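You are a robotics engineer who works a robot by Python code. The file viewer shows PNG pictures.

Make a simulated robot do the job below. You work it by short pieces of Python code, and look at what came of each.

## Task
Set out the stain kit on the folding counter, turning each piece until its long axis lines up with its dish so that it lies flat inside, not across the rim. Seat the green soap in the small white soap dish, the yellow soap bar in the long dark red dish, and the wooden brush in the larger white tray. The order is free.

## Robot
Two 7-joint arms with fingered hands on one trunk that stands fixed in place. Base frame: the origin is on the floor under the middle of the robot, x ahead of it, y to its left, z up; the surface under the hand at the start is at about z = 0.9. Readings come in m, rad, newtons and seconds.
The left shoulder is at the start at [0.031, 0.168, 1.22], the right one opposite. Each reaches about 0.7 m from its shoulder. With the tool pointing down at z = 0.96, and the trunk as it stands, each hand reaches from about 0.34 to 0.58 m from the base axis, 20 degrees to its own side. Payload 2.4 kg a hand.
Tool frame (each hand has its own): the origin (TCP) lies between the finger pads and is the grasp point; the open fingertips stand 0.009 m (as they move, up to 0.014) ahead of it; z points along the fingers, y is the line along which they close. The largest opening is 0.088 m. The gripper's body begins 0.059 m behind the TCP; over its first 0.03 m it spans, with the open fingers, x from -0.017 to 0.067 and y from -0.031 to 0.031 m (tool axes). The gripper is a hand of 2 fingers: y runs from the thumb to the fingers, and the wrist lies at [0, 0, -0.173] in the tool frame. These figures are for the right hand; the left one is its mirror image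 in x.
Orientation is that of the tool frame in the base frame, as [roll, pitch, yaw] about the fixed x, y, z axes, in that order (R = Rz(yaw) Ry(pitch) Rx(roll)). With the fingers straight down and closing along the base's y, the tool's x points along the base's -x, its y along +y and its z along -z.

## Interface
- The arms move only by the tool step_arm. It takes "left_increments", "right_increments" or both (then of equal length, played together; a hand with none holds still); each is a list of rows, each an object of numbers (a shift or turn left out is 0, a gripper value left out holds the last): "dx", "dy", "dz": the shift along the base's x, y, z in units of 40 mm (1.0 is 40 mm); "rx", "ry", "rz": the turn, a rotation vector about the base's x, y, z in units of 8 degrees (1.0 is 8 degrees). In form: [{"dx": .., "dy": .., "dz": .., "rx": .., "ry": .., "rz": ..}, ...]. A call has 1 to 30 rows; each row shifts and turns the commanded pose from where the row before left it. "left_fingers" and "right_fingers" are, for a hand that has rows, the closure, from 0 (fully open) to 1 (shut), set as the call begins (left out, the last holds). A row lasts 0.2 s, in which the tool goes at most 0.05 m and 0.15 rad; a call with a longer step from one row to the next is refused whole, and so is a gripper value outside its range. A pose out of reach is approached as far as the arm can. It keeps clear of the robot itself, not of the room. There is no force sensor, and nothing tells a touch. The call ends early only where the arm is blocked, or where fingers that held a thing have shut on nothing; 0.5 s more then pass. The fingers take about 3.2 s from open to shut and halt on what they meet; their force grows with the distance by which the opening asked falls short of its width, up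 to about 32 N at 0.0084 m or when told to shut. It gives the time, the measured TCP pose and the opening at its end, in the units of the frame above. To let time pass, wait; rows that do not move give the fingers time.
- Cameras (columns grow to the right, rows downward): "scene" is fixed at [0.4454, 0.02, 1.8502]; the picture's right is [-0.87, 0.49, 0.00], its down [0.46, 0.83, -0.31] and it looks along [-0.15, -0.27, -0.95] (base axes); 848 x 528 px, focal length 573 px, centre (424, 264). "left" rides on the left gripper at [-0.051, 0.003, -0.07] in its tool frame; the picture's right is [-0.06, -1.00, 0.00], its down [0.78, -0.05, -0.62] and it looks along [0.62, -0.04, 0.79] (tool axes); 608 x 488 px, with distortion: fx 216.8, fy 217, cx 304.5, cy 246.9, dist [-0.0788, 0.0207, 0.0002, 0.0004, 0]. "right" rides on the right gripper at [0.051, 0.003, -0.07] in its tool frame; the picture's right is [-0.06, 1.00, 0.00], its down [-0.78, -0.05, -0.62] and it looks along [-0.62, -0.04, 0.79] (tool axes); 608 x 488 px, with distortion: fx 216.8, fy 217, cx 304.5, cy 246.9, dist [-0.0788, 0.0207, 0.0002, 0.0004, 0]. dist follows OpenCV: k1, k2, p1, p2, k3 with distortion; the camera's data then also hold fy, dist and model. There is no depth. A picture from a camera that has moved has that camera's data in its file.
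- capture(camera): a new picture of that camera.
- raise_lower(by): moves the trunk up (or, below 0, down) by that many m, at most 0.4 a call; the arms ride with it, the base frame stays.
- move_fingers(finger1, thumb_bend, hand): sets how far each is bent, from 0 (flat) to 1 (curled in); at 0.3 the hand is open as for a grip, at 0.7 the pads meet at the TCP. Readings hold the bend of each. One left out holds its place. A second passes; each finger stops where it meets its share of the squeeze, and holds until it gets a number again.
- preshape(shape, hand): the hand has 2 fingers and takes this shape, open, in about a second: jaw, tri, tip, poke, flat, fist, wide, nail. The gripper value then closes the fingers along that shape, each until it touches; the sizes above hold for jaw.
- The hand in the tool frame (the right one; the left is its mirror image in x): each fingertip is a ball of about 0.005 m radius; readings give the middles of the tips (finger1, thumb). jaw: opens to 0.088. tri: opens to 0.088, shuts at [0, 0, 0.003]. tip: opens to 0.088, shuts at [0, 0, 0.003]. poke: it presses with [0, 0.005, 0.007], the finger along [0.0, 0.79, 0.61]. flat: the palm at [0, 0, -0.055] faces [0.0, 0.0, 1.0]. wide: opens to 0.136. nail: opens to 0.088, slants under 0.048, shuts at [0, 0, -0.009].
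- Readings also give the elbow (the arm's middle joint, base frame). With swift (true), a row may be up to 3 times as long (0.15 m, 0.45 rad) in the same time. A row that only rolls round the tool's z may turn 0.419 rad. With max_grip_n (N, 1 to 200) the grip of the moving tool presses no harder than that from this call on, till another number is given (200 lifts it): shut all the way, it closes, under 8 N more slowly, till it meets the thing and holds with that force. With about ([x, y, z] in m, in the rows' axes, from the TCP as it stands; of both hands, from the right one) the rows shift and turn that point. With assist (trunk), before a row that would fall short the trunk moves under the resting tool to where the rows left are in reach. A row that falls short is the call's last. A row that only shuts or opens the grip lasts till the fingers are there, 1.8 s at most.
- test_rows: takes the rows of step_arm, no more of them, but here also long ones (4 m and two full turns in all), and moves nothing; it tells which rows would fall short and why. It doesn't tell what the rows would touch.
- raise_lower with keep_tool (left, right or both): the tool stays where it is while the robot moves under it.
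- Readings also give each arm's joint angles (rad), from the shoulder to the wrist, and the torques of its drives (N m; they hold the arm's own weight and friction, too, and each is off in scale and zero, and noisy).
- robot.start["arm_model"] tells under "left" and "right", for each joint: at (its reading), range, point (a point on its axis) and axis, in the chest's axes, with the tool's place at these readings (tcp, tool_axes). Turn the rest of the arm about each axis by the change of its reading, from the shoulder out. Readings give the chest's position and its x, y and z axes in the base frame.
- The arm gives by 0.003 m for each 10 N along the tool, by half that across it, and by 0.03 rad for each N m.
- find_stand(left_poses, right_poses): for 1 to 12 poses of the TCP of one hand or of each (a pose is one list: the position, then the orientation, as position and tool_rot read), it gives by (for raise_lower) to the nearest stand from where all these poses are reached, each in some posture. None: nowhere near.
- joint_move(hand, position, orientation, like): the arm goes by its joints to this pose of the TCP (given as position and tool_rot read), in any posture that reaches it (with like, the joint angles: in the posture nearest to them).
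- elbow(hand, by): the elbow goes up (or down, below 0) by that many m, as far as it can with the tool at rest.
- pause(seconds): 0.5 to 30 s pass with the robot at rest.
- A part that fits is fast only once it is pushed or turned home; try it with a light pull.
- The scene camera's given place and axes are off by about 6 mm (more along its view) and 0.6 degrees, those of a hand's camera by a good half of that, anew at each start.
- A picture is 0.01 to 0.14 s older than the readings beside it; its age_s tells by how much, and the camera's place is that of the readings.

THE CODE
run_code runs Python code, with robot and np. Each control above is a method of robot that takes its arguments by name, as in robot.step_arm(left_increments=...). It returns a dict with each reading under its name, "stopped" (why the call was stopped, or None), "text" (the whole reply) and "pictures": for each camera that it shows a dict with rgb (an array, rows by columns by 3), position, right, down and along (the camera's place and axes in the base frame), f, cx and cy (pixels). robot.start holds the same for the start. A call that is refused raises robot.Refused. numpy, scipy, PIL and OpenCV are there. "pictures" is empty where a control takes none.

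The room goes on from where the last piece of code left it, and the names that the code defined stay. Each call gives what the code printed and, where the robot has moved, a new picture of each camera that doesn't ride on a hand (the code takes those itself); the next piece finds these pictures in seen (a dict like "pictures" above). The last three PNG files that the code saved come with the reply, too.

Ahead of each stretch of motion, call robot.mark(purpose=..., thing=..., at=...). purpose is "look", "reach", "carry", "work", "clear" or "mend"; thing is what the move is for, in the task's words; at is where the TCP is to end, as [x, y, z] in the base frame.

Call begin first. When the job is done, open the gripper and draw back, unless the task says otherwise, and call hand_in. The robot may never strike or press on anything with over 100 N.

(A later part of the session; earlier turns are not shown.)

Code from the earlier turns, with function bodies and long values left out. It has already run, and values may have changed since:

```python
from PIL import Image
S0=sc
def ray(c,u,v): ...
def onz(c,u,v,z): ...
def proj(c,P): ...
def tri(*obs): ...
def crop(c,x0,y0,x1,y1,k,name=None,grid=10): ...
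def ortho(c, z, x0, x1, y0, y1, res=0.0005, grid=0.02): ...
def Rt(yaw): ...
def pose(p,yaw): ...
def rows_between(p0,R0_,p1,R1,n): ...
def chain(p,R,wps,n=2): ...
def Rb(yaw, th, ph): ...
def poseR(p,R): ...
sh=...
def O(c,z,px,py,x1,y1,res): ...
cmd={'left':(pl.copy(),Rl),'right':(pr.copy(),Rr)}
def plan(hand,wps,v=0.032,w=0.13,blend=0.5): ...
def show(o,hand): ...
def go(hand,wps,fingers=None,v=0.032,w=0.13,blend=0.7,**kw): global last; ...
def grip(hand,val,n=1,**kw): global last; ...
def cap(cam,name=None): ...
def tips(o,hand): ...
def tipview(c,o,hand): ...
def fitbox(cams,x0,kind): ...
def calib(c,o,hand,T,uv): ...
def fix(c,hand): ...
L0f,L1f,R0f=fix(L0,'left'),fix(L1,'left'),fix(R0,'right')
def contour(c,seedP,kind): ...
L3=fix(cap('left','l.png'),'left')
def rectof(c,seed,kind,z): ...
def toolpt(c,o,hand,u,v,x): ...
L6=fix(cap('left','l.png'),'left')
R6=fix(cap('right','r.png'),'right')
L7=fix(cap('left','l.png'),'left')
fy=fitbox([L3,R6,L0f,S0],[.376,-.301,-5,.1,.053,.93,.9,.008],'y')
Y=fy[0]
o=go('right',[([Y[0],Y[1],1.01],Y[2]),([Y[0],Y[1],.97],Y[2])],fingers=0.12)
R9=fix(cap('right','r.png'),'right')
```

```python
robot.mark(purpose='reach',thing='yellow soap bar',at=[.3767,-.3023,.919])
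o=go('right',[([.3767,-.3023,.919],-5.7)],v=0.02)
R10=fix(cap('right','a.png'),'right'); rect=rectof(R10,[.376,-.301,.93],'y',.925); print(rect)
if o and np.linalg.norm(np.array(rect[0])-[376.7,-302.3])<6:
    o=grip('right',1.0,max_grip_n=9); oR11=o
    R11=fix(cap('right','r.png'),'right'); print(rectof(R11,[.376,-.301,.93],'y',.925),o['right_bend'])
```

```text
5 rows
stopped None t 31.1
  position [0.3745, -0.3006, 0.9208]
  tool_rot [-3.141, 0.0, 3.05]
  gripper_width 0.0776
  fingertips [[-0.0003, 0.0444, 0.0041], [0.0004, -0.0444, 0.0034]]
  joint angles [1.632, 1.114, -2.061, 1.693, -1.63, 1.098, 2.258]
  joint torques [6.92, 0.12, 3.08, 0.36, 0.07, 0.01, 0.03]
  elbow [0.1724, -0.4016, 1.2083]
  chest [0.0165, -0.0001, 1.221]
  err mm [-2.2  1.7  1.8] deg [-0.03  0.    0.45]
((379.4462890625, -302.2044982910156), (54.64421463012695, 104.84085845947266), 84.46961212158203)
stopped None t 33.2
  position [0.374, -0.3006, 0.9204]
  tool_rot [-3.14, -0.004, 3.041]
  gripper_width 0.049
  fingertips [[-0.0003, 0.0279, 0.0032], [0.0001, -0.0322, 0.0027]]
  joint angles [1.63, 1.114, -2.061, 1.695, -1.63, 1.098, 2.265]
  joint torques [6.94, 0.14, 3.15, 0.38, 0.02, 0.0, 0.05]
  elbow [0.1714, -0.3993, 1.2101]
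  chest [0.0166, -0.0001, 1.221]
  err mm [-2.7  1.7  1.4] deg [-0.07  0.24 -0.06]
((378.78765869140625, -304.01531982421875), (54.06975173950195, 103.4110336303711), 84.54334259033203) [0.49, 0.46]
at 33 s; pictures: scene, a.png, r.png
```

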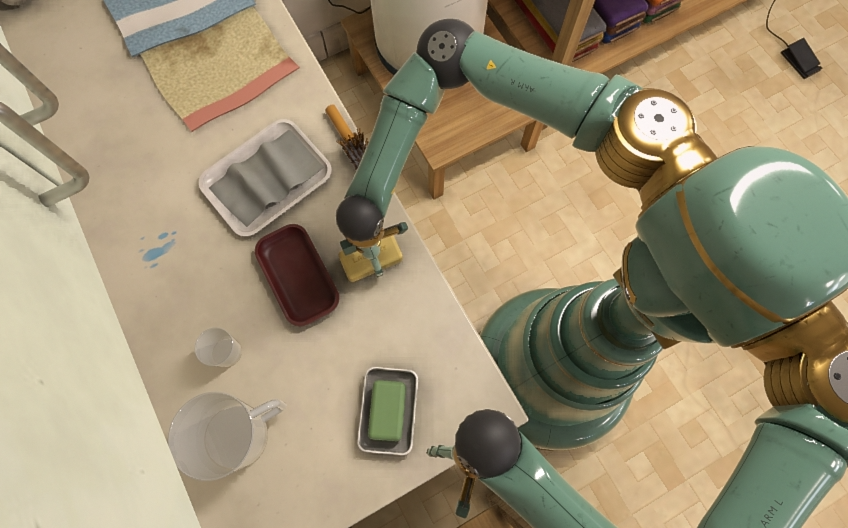

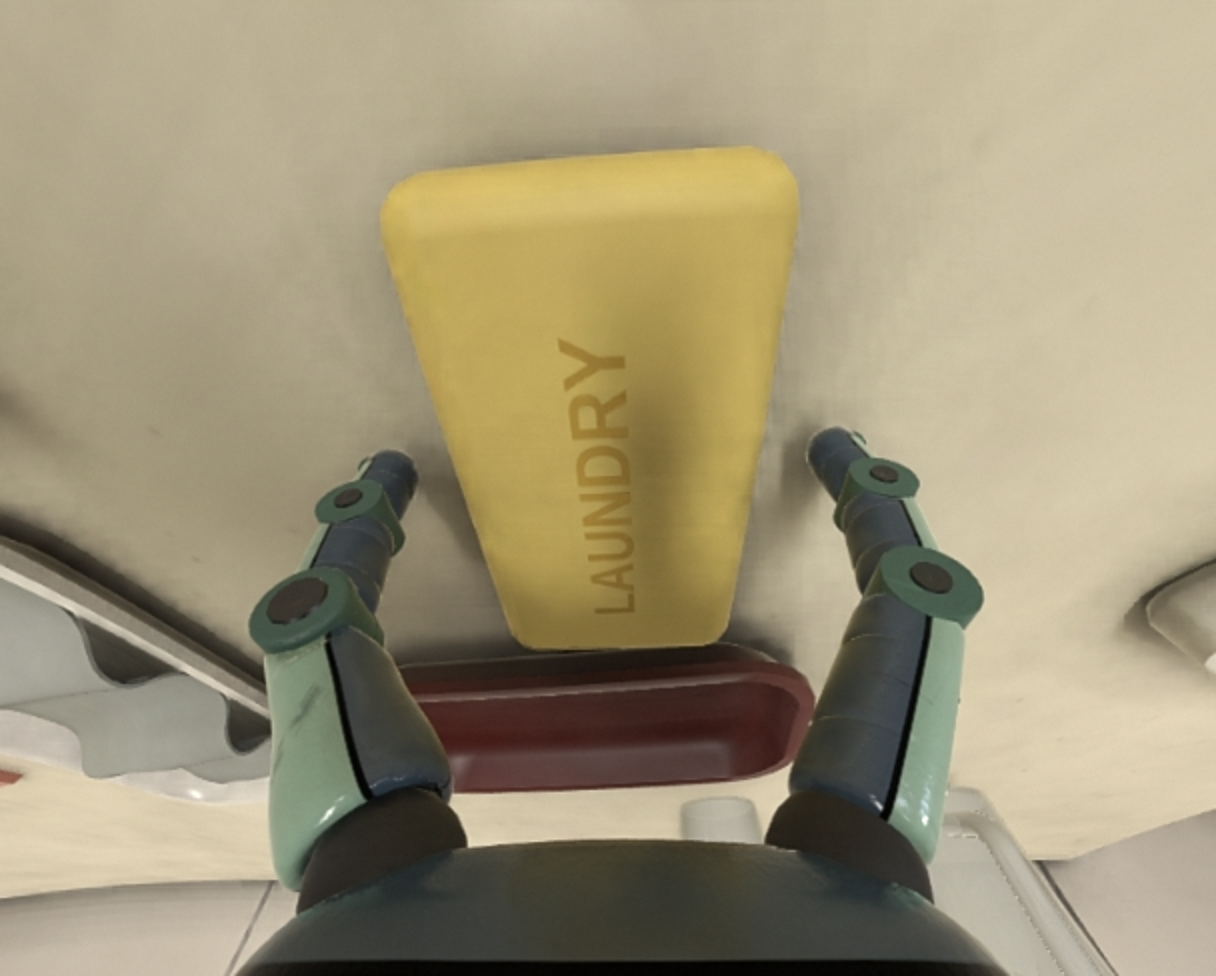

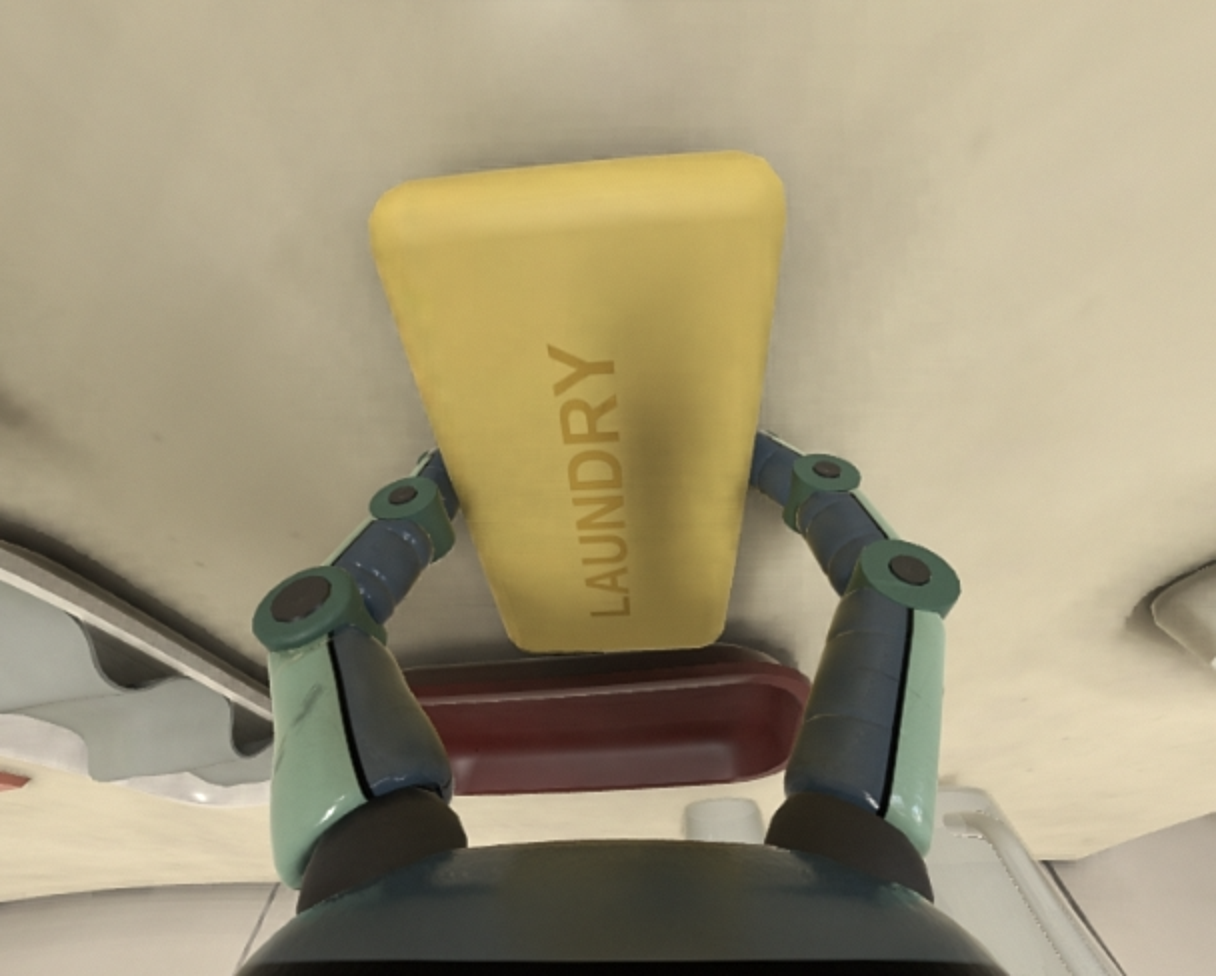

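```python
robot.mark(purpose='carry',thing='yellow soap bar',at=[.4955,-.339,.925])
o=go('right',[([.3767,-.3023,.972],-5.7),([.497,-.340,.968],89.5)],v=0.02,w=0.125); oR12=o
R12=fix(cap('right','r.png'),'right')
Image.fromarray(np.hstack([ortho(c,.924,.42,.57,-.44,-.23,0.0004,0.01) for c in (R12,R9)])).save('a.png')
```

```text
18 rows
stopped None t 37.3
  position [0.4967, -0.3386, 0.9698]
  tool_rot [-3.141, -0.001, -1.575]
  gripper_width 0.0489
  fingertips [[-0.0003, 0.0279, 0.0032], [0.0001, -0.0322, 0.0027]]
  joint angles [1.59, 0.744, -1.904, 0.857, -1.351, 1.29, 0.094]
  joint torques [10.52, -0.25, 2.65, -0.55, 0.05, -0.02, 0.01]
  elbow [0.2476, -0.3324, 1.2061]
  chest [0.0168, -0.0013, 1.222]
  err mm [-0.3  1.4  1.8] deg [-0.06 -0.03  0.26]
at 37 s; pictures: scene, r.png, a.png
```

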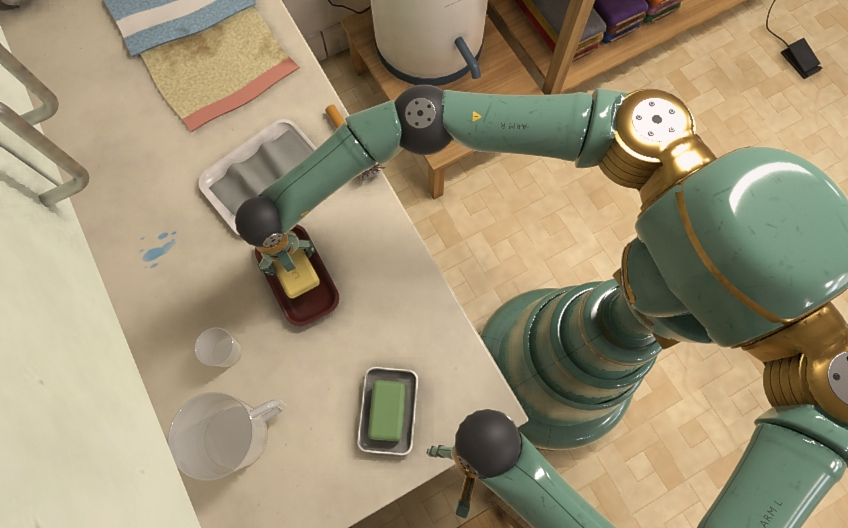

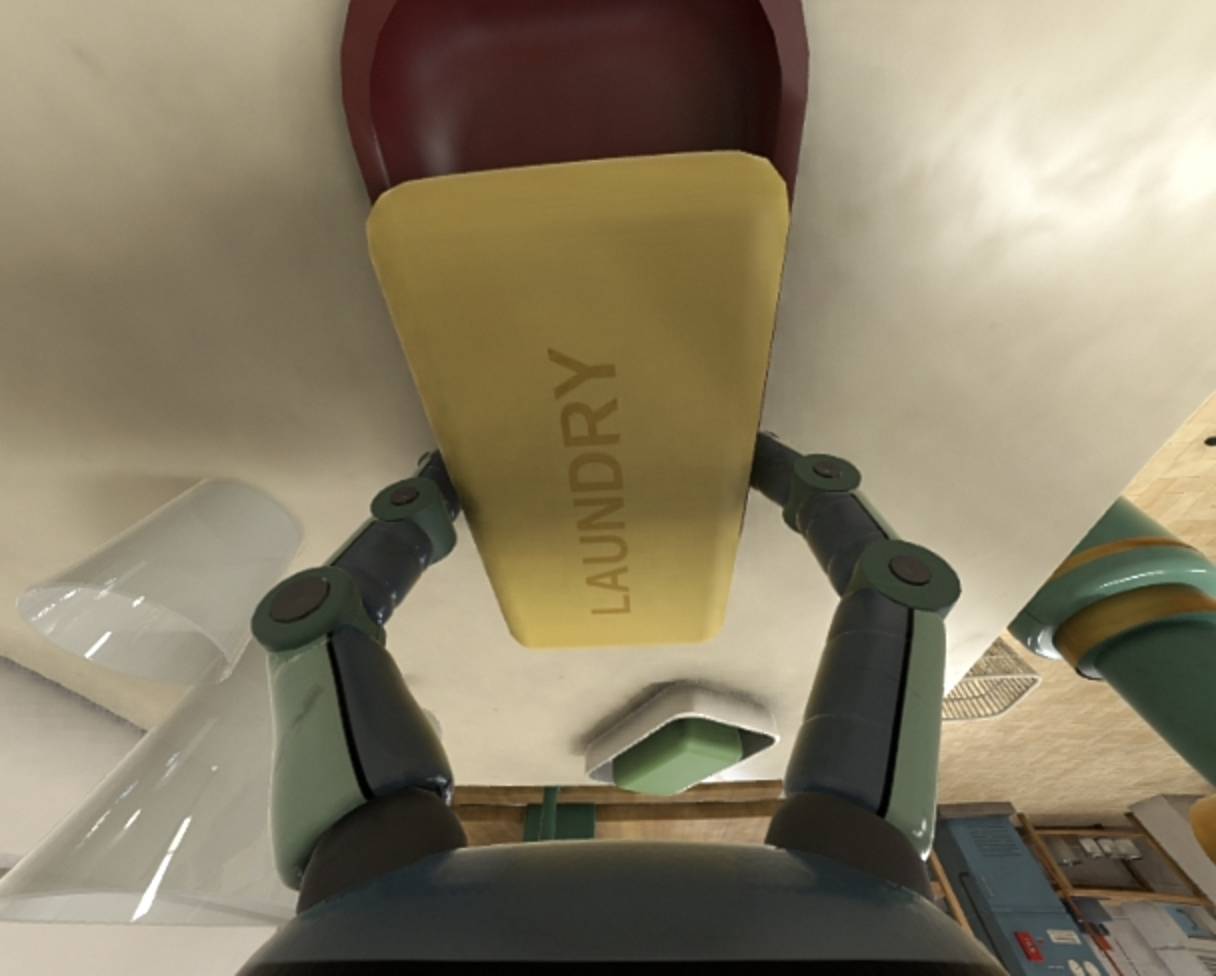

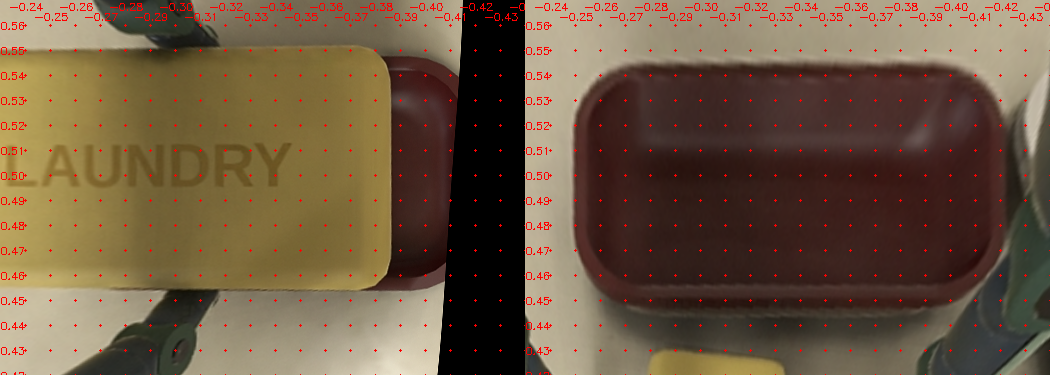

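```python
o=go('right',[([.4985,-.340,.9225],89.5)],v=0.012); oR13=o
R13=fix(cap('right','r.png'),'right'); L13=fix(cap('left','l.png'),'left')
```

```text
6 rows
stopped None t 39.0
  position [0.4988, -0.3394, 0.9229]
  tool_rot [-3.139, 0.0, -1.58]
  gripper_width 0.0485
  fingertips [[-0.0003, 0.0285, 0.0027], [0.0001, -0.0322, 0.0027]]
  joint angles [1.464, 0.66, -1.883, 0.691, -1.328, 1.216, 0.014]
  joint torques [9.78, 0.04, 1.93, -0.34, 0.12, 0.0, 0.03]
  elbow [0.2559, -0.3131, 1.1777]
  chest [0.0166, -0.0011, 1.2221]
  err mm [0.3 0.6 0.4] deg [-0.   -0.15 -0.03]
at 39 s; pictures: scene, r.png, l.png
```

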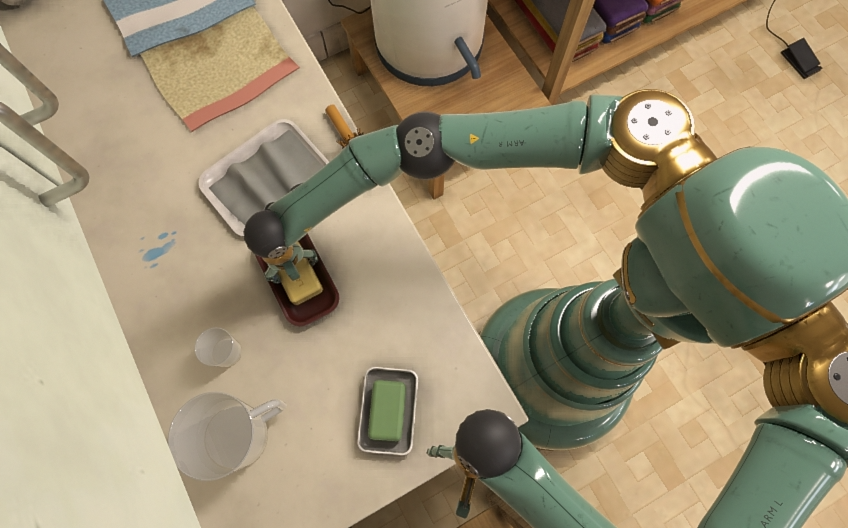

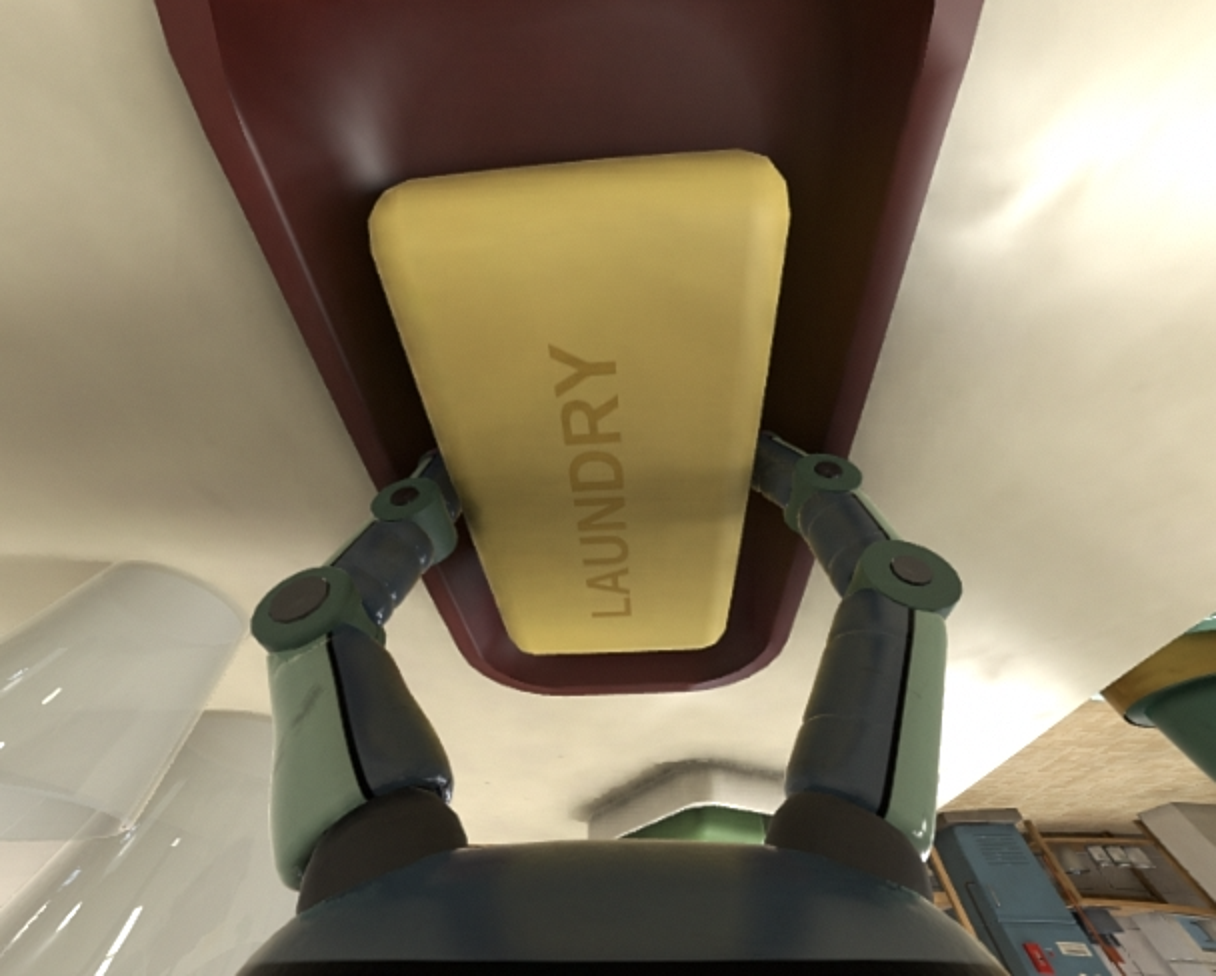

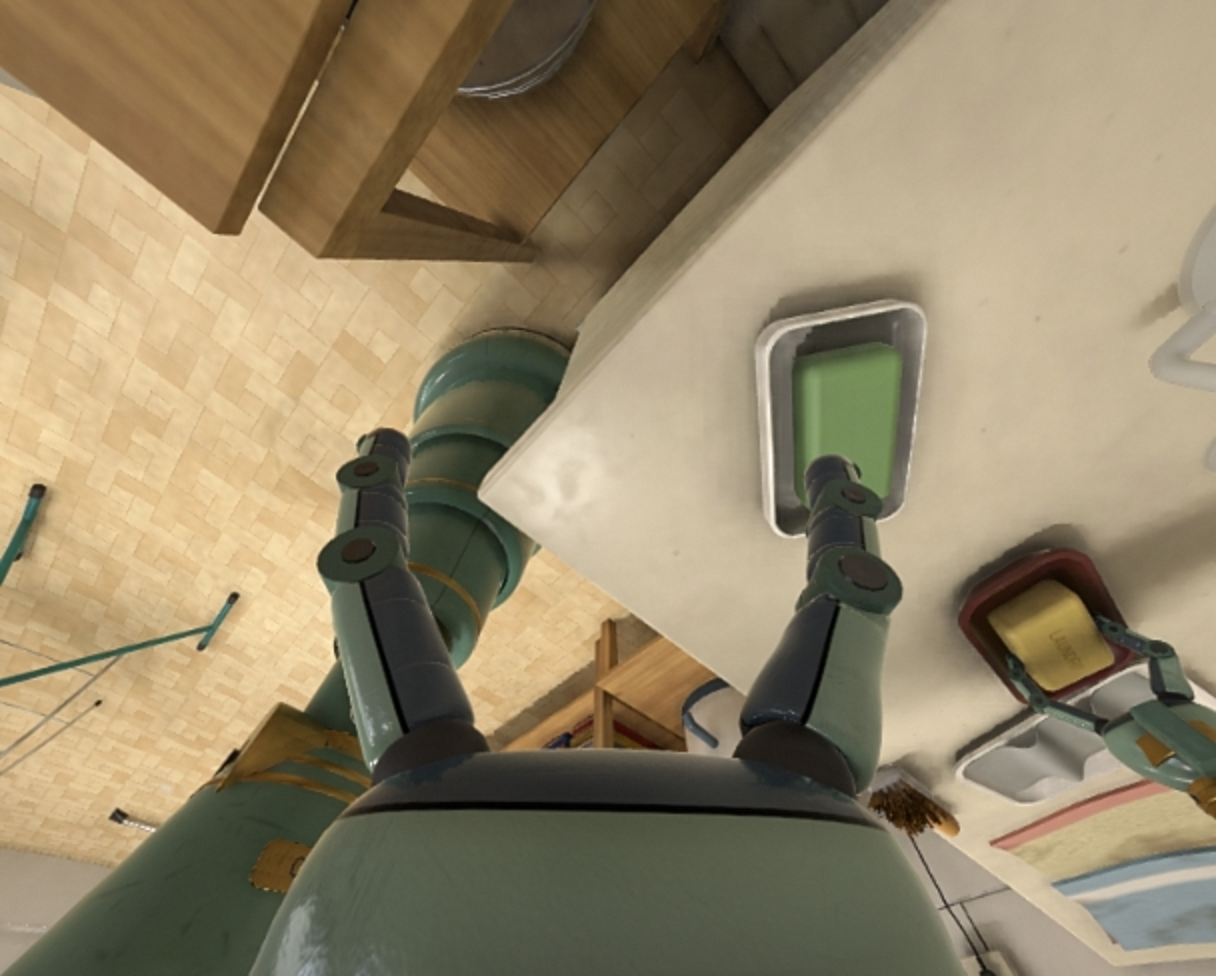

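```python
robot.mark(purpose='clear',thing='yellow soap bar',at=[.4985,-.340,.965])
o=robot.move_fingers(finger1=0.44,thumb_bend=0.42,hand='right'); show(o,'right'); print(o['right_bend'])
if o['right_gripper_width']>0.053:
    o=go('right',[([.4985,-.340,.965],89.5)],v=0.018)
R14=fix(cap('right','r.png'),'right')
crop(L13,415,365,535,435,9,'a.png')
Image.fromarray(np.vstack([ortho(c,.915,.26,.34,-.63,-.41,0.00025,0.01) for c in (R6,S0,L0f)])).save('b.png')
```

```text
stopped None t 41.0
  position [0.4967, -0.3389, 0.923]
  tool_rot [-3.141, 0.0, -1.578]
  gripper_width 0.055
  fingertips [[0.0001, 0.0324, 0.0032], [0.0002, -0.0367, 0.0025]]
  joint angles [1.47, 0.674, -1.888, 0.721, -1.333, 1.211, 0.031]
  joint torques [9.92, 1.07, 1.82, -0.48, 0.0, 0.08, 0.04]
  elbow [0.256, -0.318, 1.1797]
  chest [0.0168, -0.0011, 1.222]
  err mm [-1.8  1.1  0.5] deg [-0.   -0.03  0.09]
[0.45, 0.43]
5 rows
stopped None t 42.5
  position [0.4967, -0.3386, 0.9661]
  tool_rot [-3.141, 0.0, -1.578]
  gripper_width 0.0558
  fingertips [[0.0004, 0.0343, 0.0028], [0.0002, -0.0367, 0.0025]]
  joint angles [1.578, 0.738, -1.89, 0.843, -1.36, 1.29, 0.089]
  joint torques [10.33, 0.71, 2.35, -0.01, -0.03, -0.01, 0.1]
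  elbow [0.2482, -0.3302, 1.205]
  chest [0.0167, -0.0011, 1.222]
  err mm [-1.8  1.4  1.1] deg [-0.   -0.03  0.09]
at 42 s; pictures: scene, r.png, a.png, b.png
```

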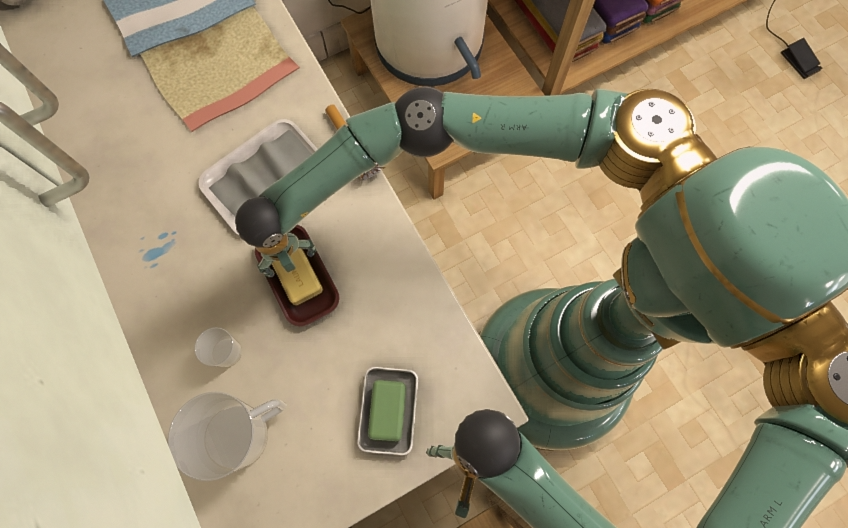

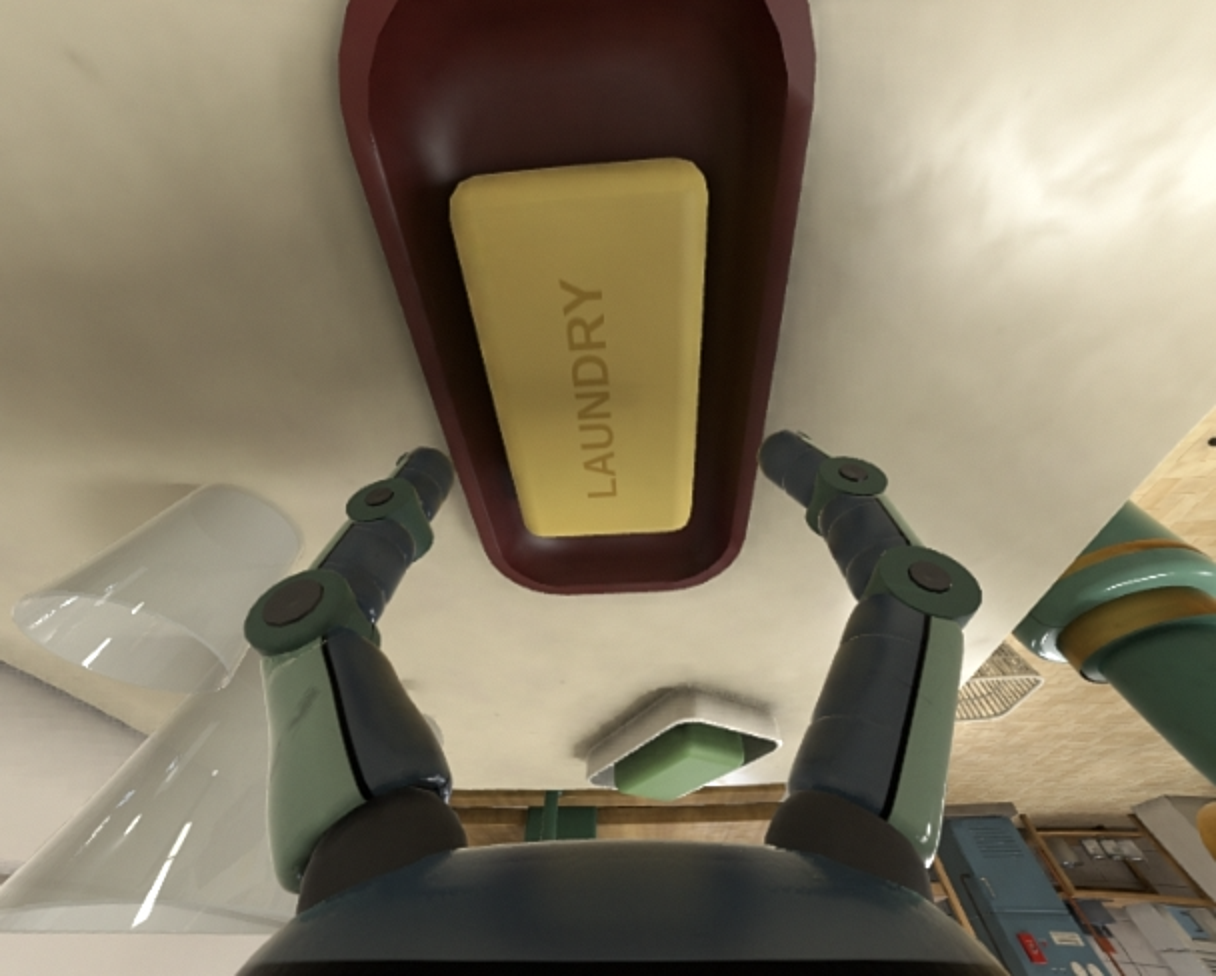

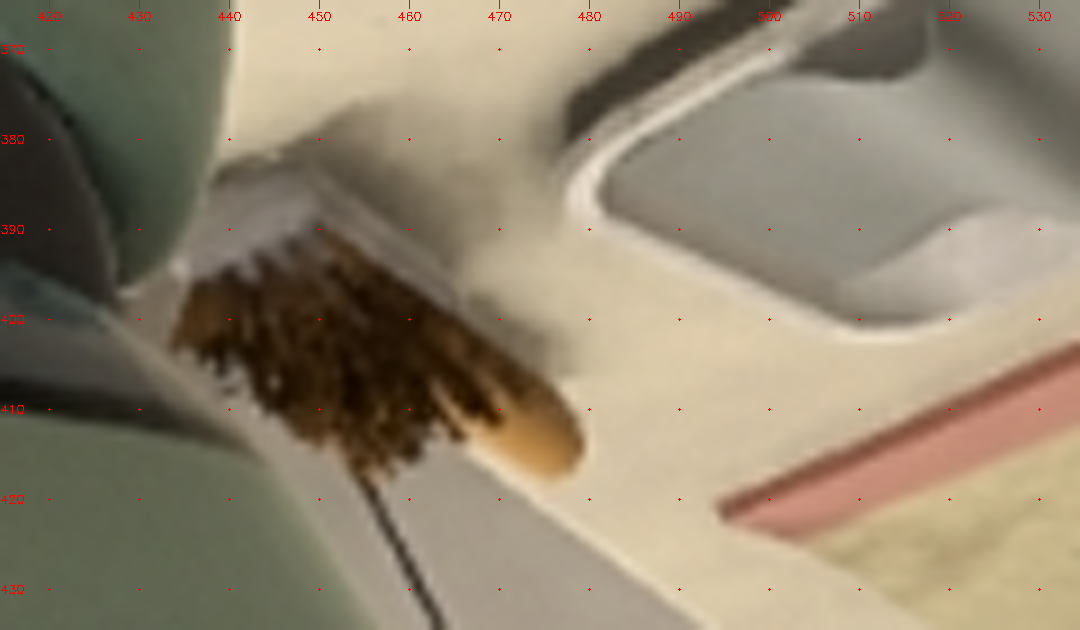

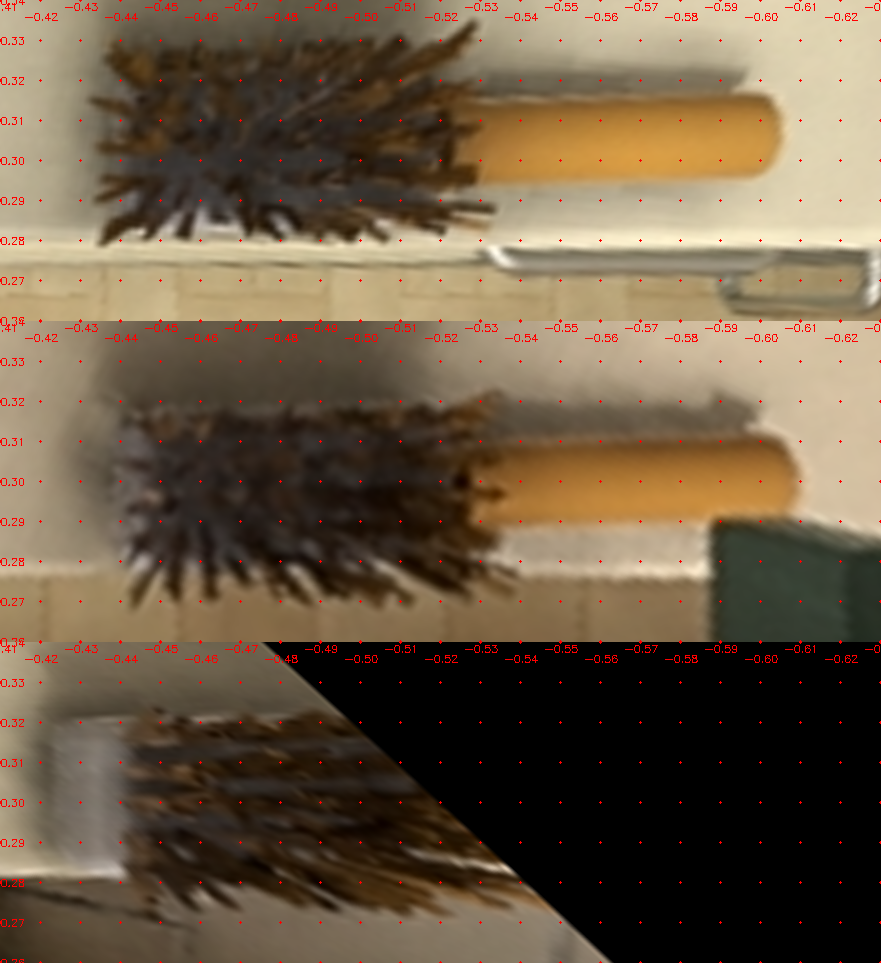

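```python
Image.fromarray(np.hstack([ortho(c,.925,.34,.60,-.63,-.42,0.0005,0.02) for c in (R6,R9,L13)])).save('a.png')
crop(R10,0,260,150,410,7,'b.png')
p,R=cmd['right']
tc=np.array([.467,-.527]); hd=np.array([np.cos(np.radians(11.5)),np.sin(np.radians(11.5))]); lf=np.array([-hd[1],hd[0]])
for name,gy,th,ph,ye,sa,sl in [('B',-.505,28,0,11.5,-.006,.012),('B',-.505,28,5,11.5,-.006,.012),('B',-.505,25,8,11.5,-.006,.012),('B',-.505,22,8,11.5,-.006,.015),('B',-.505,25,5,11.5,-.006,.02),('B',-.505,25,0,11.5,-.006,.025),('C',-.5,-30,0,191.5,.005,.012),('C',-.5,-25,0,191.5,.005,.012)]:
    g=[.304,gy,.911]; off=(gy+.519)*(1 if name=='B' else -1)
    d=tc+hd*(off+sa)+lf*sl
    w=[([.304,gy,.99],Rb(91,th,ph)),(g,Rb(91,th,ph)),([.304,gy,.965],Rb(91,th,ph)),([*d,.965],Rb(ye,th,ph)),([*d,.915],Rb(ye,th,ph))]
    t=robot.test_rows(right_increments=chain(p,R,w,3))
    print(name,gy,th,ph,sl,d,[round(float(np.linalg.norm(np.array(q)-.173*Q.as_matrix()[:,2]-sh)),3) for q,Q in (w[1],w[-1])],t['text'].split('\n')[0][:220])
```

```text
B -0.505 28 0 0.012 [ 0.4724 -0.5136] [0.525, 0.535] right hand would fall short: row 15 (row 15: the arm is stretched; short by 0.017 m and 0.0 rad; the last pose is in reach with the trunk moved by -0.05 m; with assist the robot looks for a place from which the rows are 
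B -0.505 28 5 0.012 [ 0.4724 -0.5136] [0.518, 0.524] every row is in reach
B -0.505 25 8 0.012 [ 0.4724 -0.5136] [0.507, 0.521] every row is in reach
B -0.505 22 8 0.015 [ 0.4718 -0.5107] [0.499, 0.522] every row is in reach
B -0.505 25 5 0.02 [ 0.4709 -0.5058] [0.51, 0.521] every row is in reach
B -0.505 25 0 0.025 [ 0.4699 -0.5009] [0.517, 0.527] every row is in reach
C -0.5 -30 0 0.012 [ 0.4509 -0.518 ] [0.4, 0.522] every row is in reach
C -0.5 -25 0 0.012 [ 0.4509 -0.518 ] [0.406, 0.526] every row is in reach
at 42 s; pictures: scene, a.png, b.png
```

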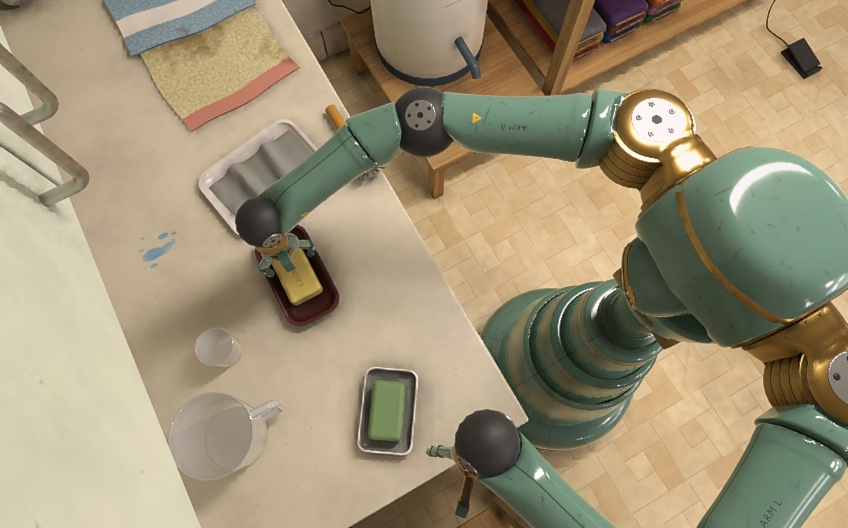

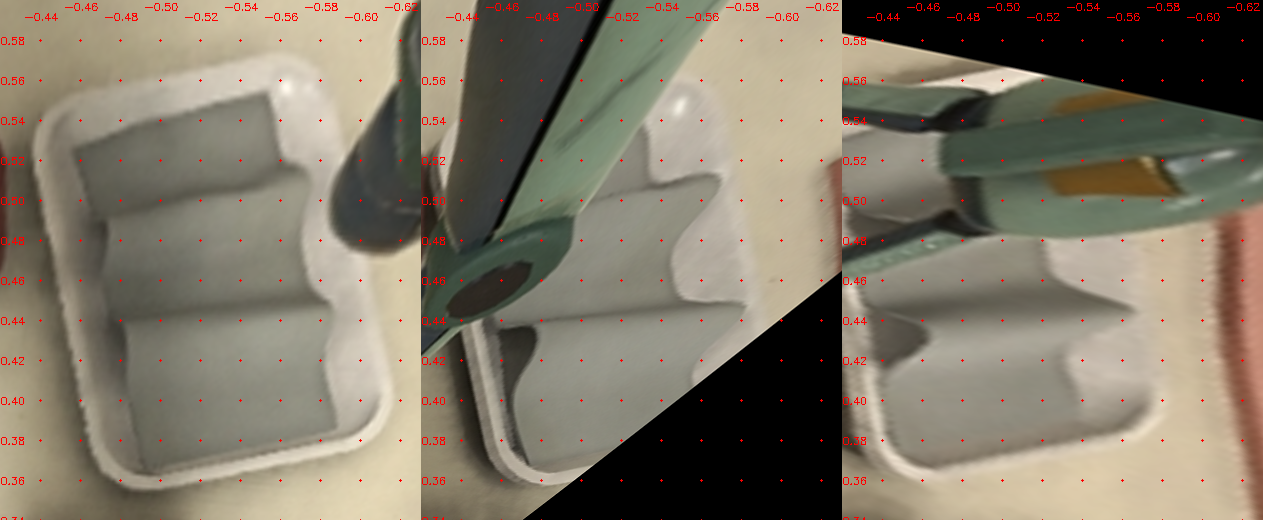

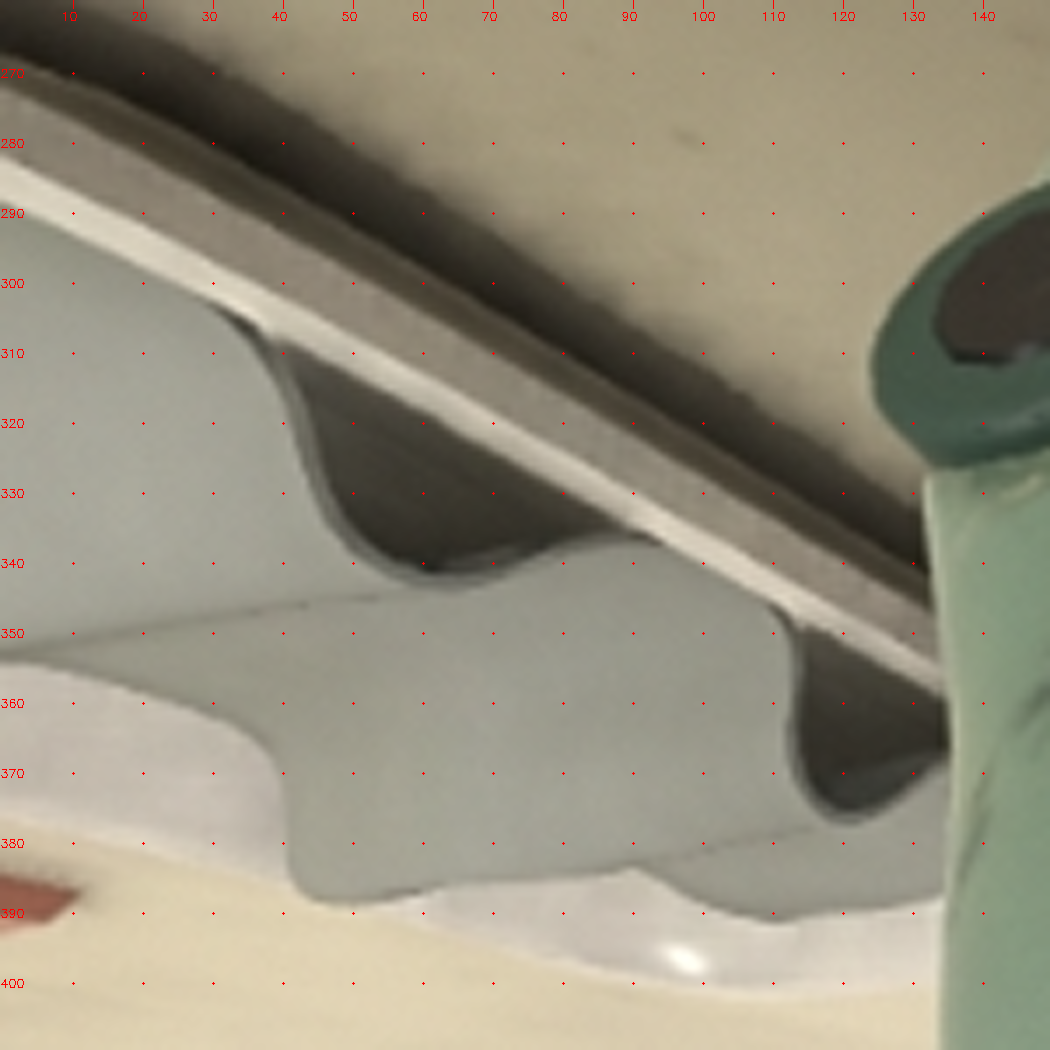

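```python
robot.mark(purpose='reach',thing='wooden brush',at=[.304,-.505,.912])
o=go('right',[([.44,-.39,.99],Rb(90,7,2)),([.303,-.512,.98],Rb(91,25,6))],fingers=0.17); oR15=o
R15=fix(cap('right','r.png'),'right')
Image.fromarray(np.vstack([ortho(c,.912,.26,.34,-.63,-.41,0.00025,0.01) for c in (R15,R6)])).save('b.png')
crop(R15,230,60,380,260,6,'a.png');
```

```text
10 rows
stopped None t 44.9
  position [0.3004, -0.5106, 0.9806]
  tool_rot [-3.029, 0.437, -1.507]
  gripper_width 0.0714
  fingertips [[0.0002, 0.0414, 0.0033], [-0.0004, -0.0415, 0.0032]]
  joint angles [1.456, 1.436, -1.766, 0.906, -0.941, 1.457, -0.684]
  joint torques [4.82, 1.26, 2.35, 0.18, 0.04, -0.01, 0.1]
  elbow [0.0937, -0.4314, 1.2058]
  chest [0.0162, -0.0017, 1.2213]
  err mm [-2.6  1.4  0.6] deg [ 0.17  0.16 -0.07]
at 45 s; pictures: scene, r.png, b.png, a.png
```

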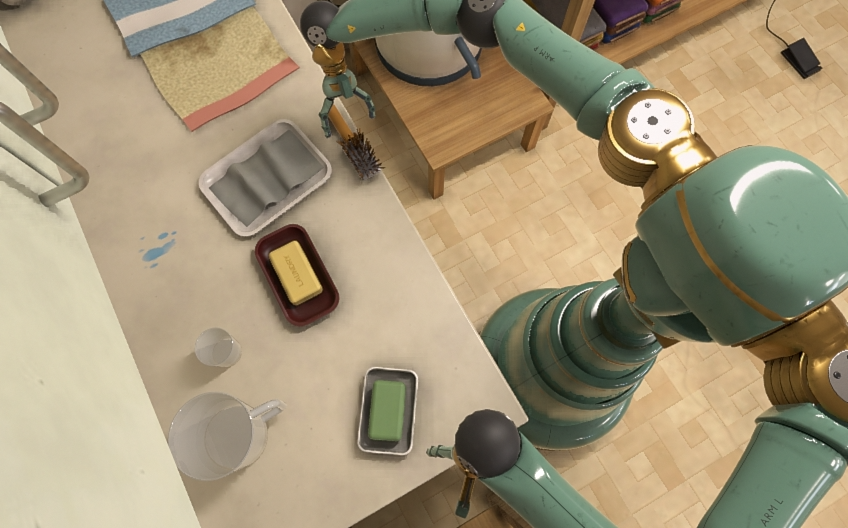

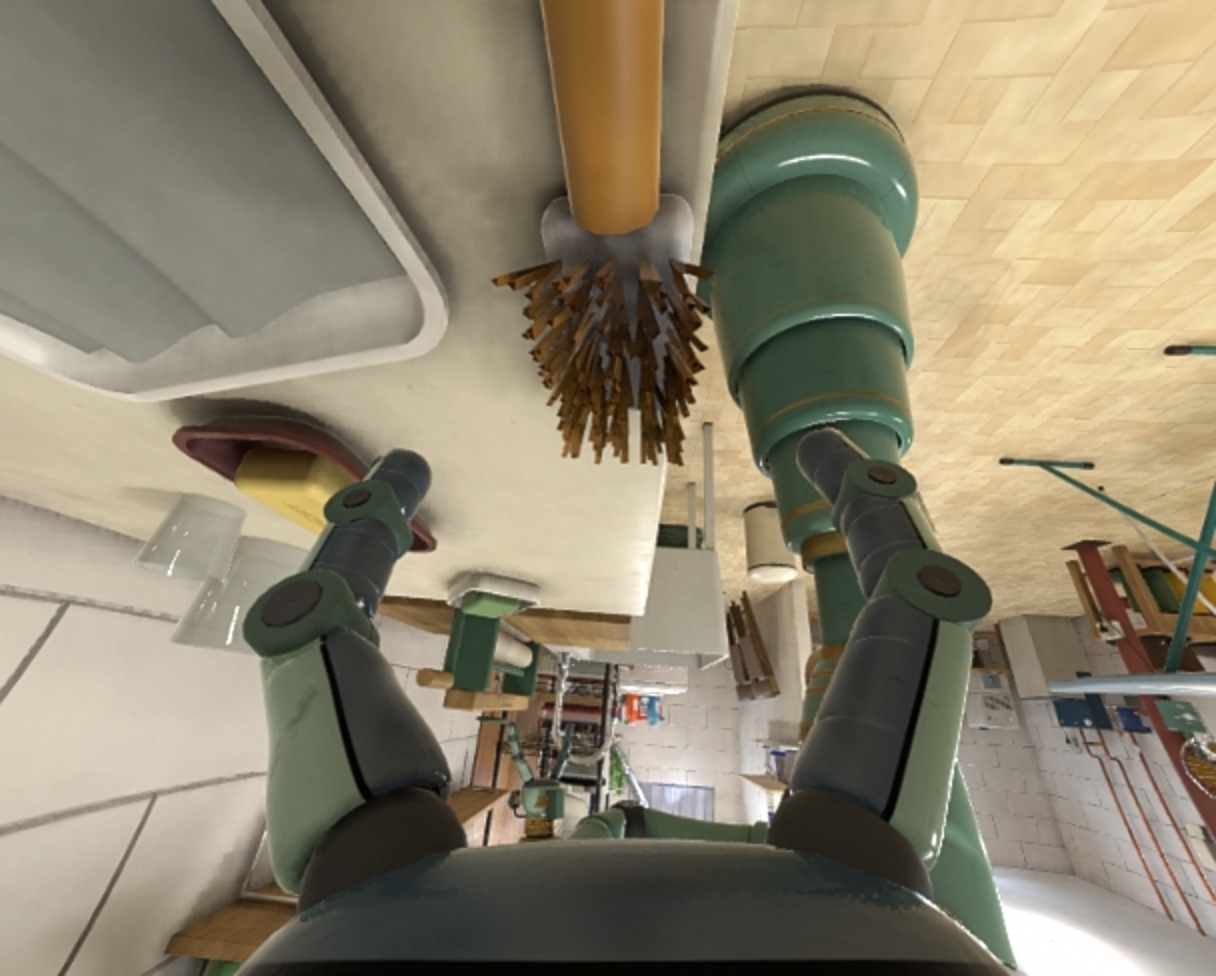

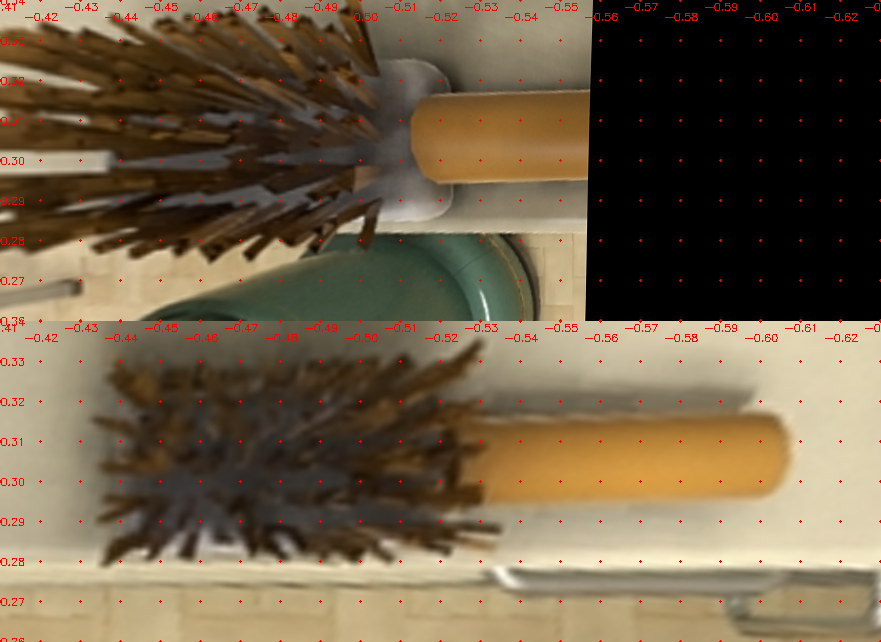

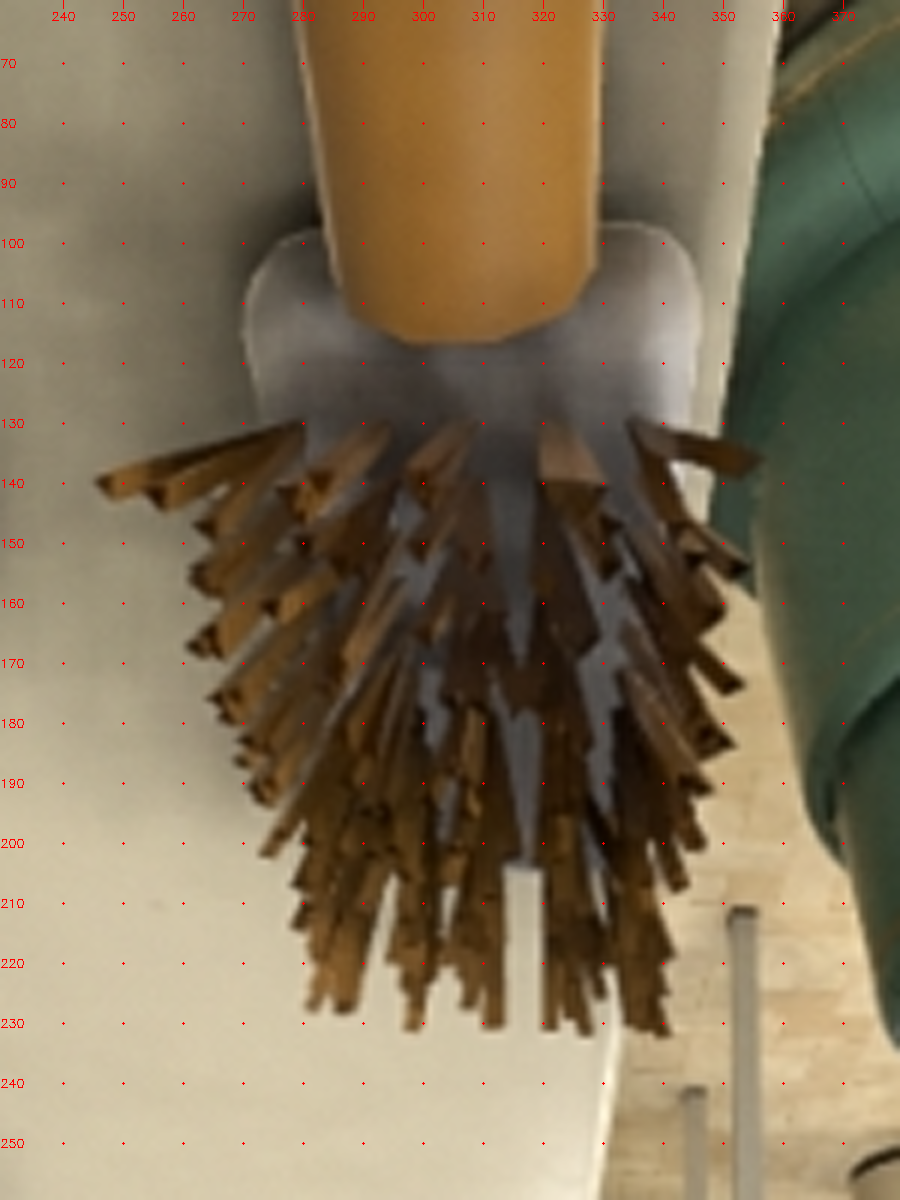

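```python
robot.mark(purpose='reach',thing='wooden brush',at=[.305,-.5015,.914])
o=go('right',[([.307,-.505,.955],Rb(91,25,6)),([.307,-.503,.913],Rb(91,25,6))],v=0.018); oR16=o
R16=fix(cap('right','r.png'),'right'); L16=fix(cap('left'),'left')
crop(L16,415,365,535,455,9,'a.png')
print(tips(o,'right'))
```

```text
6 rows
stopped None t 47.0
  position [0.3058, -0.5024, 0.9142]
  tool_rot [-3.029, 0.437, -1.507]
  gripper_width 0.0714
  fingertips [[0.0002, 0.0414, 0.0033], [-0.0004, -0.0415, 0.0032]]
  joint angles [1.223, 1.304, -1.792, 0.768, -0.759, 1.306, -0.819]
  joint torques [4.51, 3.37, 1.97, -0.68, 0.13, 0.08, 0.04]
  elbow [0.1178, -0.4227, 1.1798]
  chest [0.0163, -0.0016, 1.2213]
  err mm [-1.2  0.6  1.2] deg [ 0.17  0.16 -0.07]
[[ 0.2649 -0.5018  0.9069]
 [ 0.3473 -0.5     0.9157]]
at 47 s; pictures: scene, r.png, a.png
```

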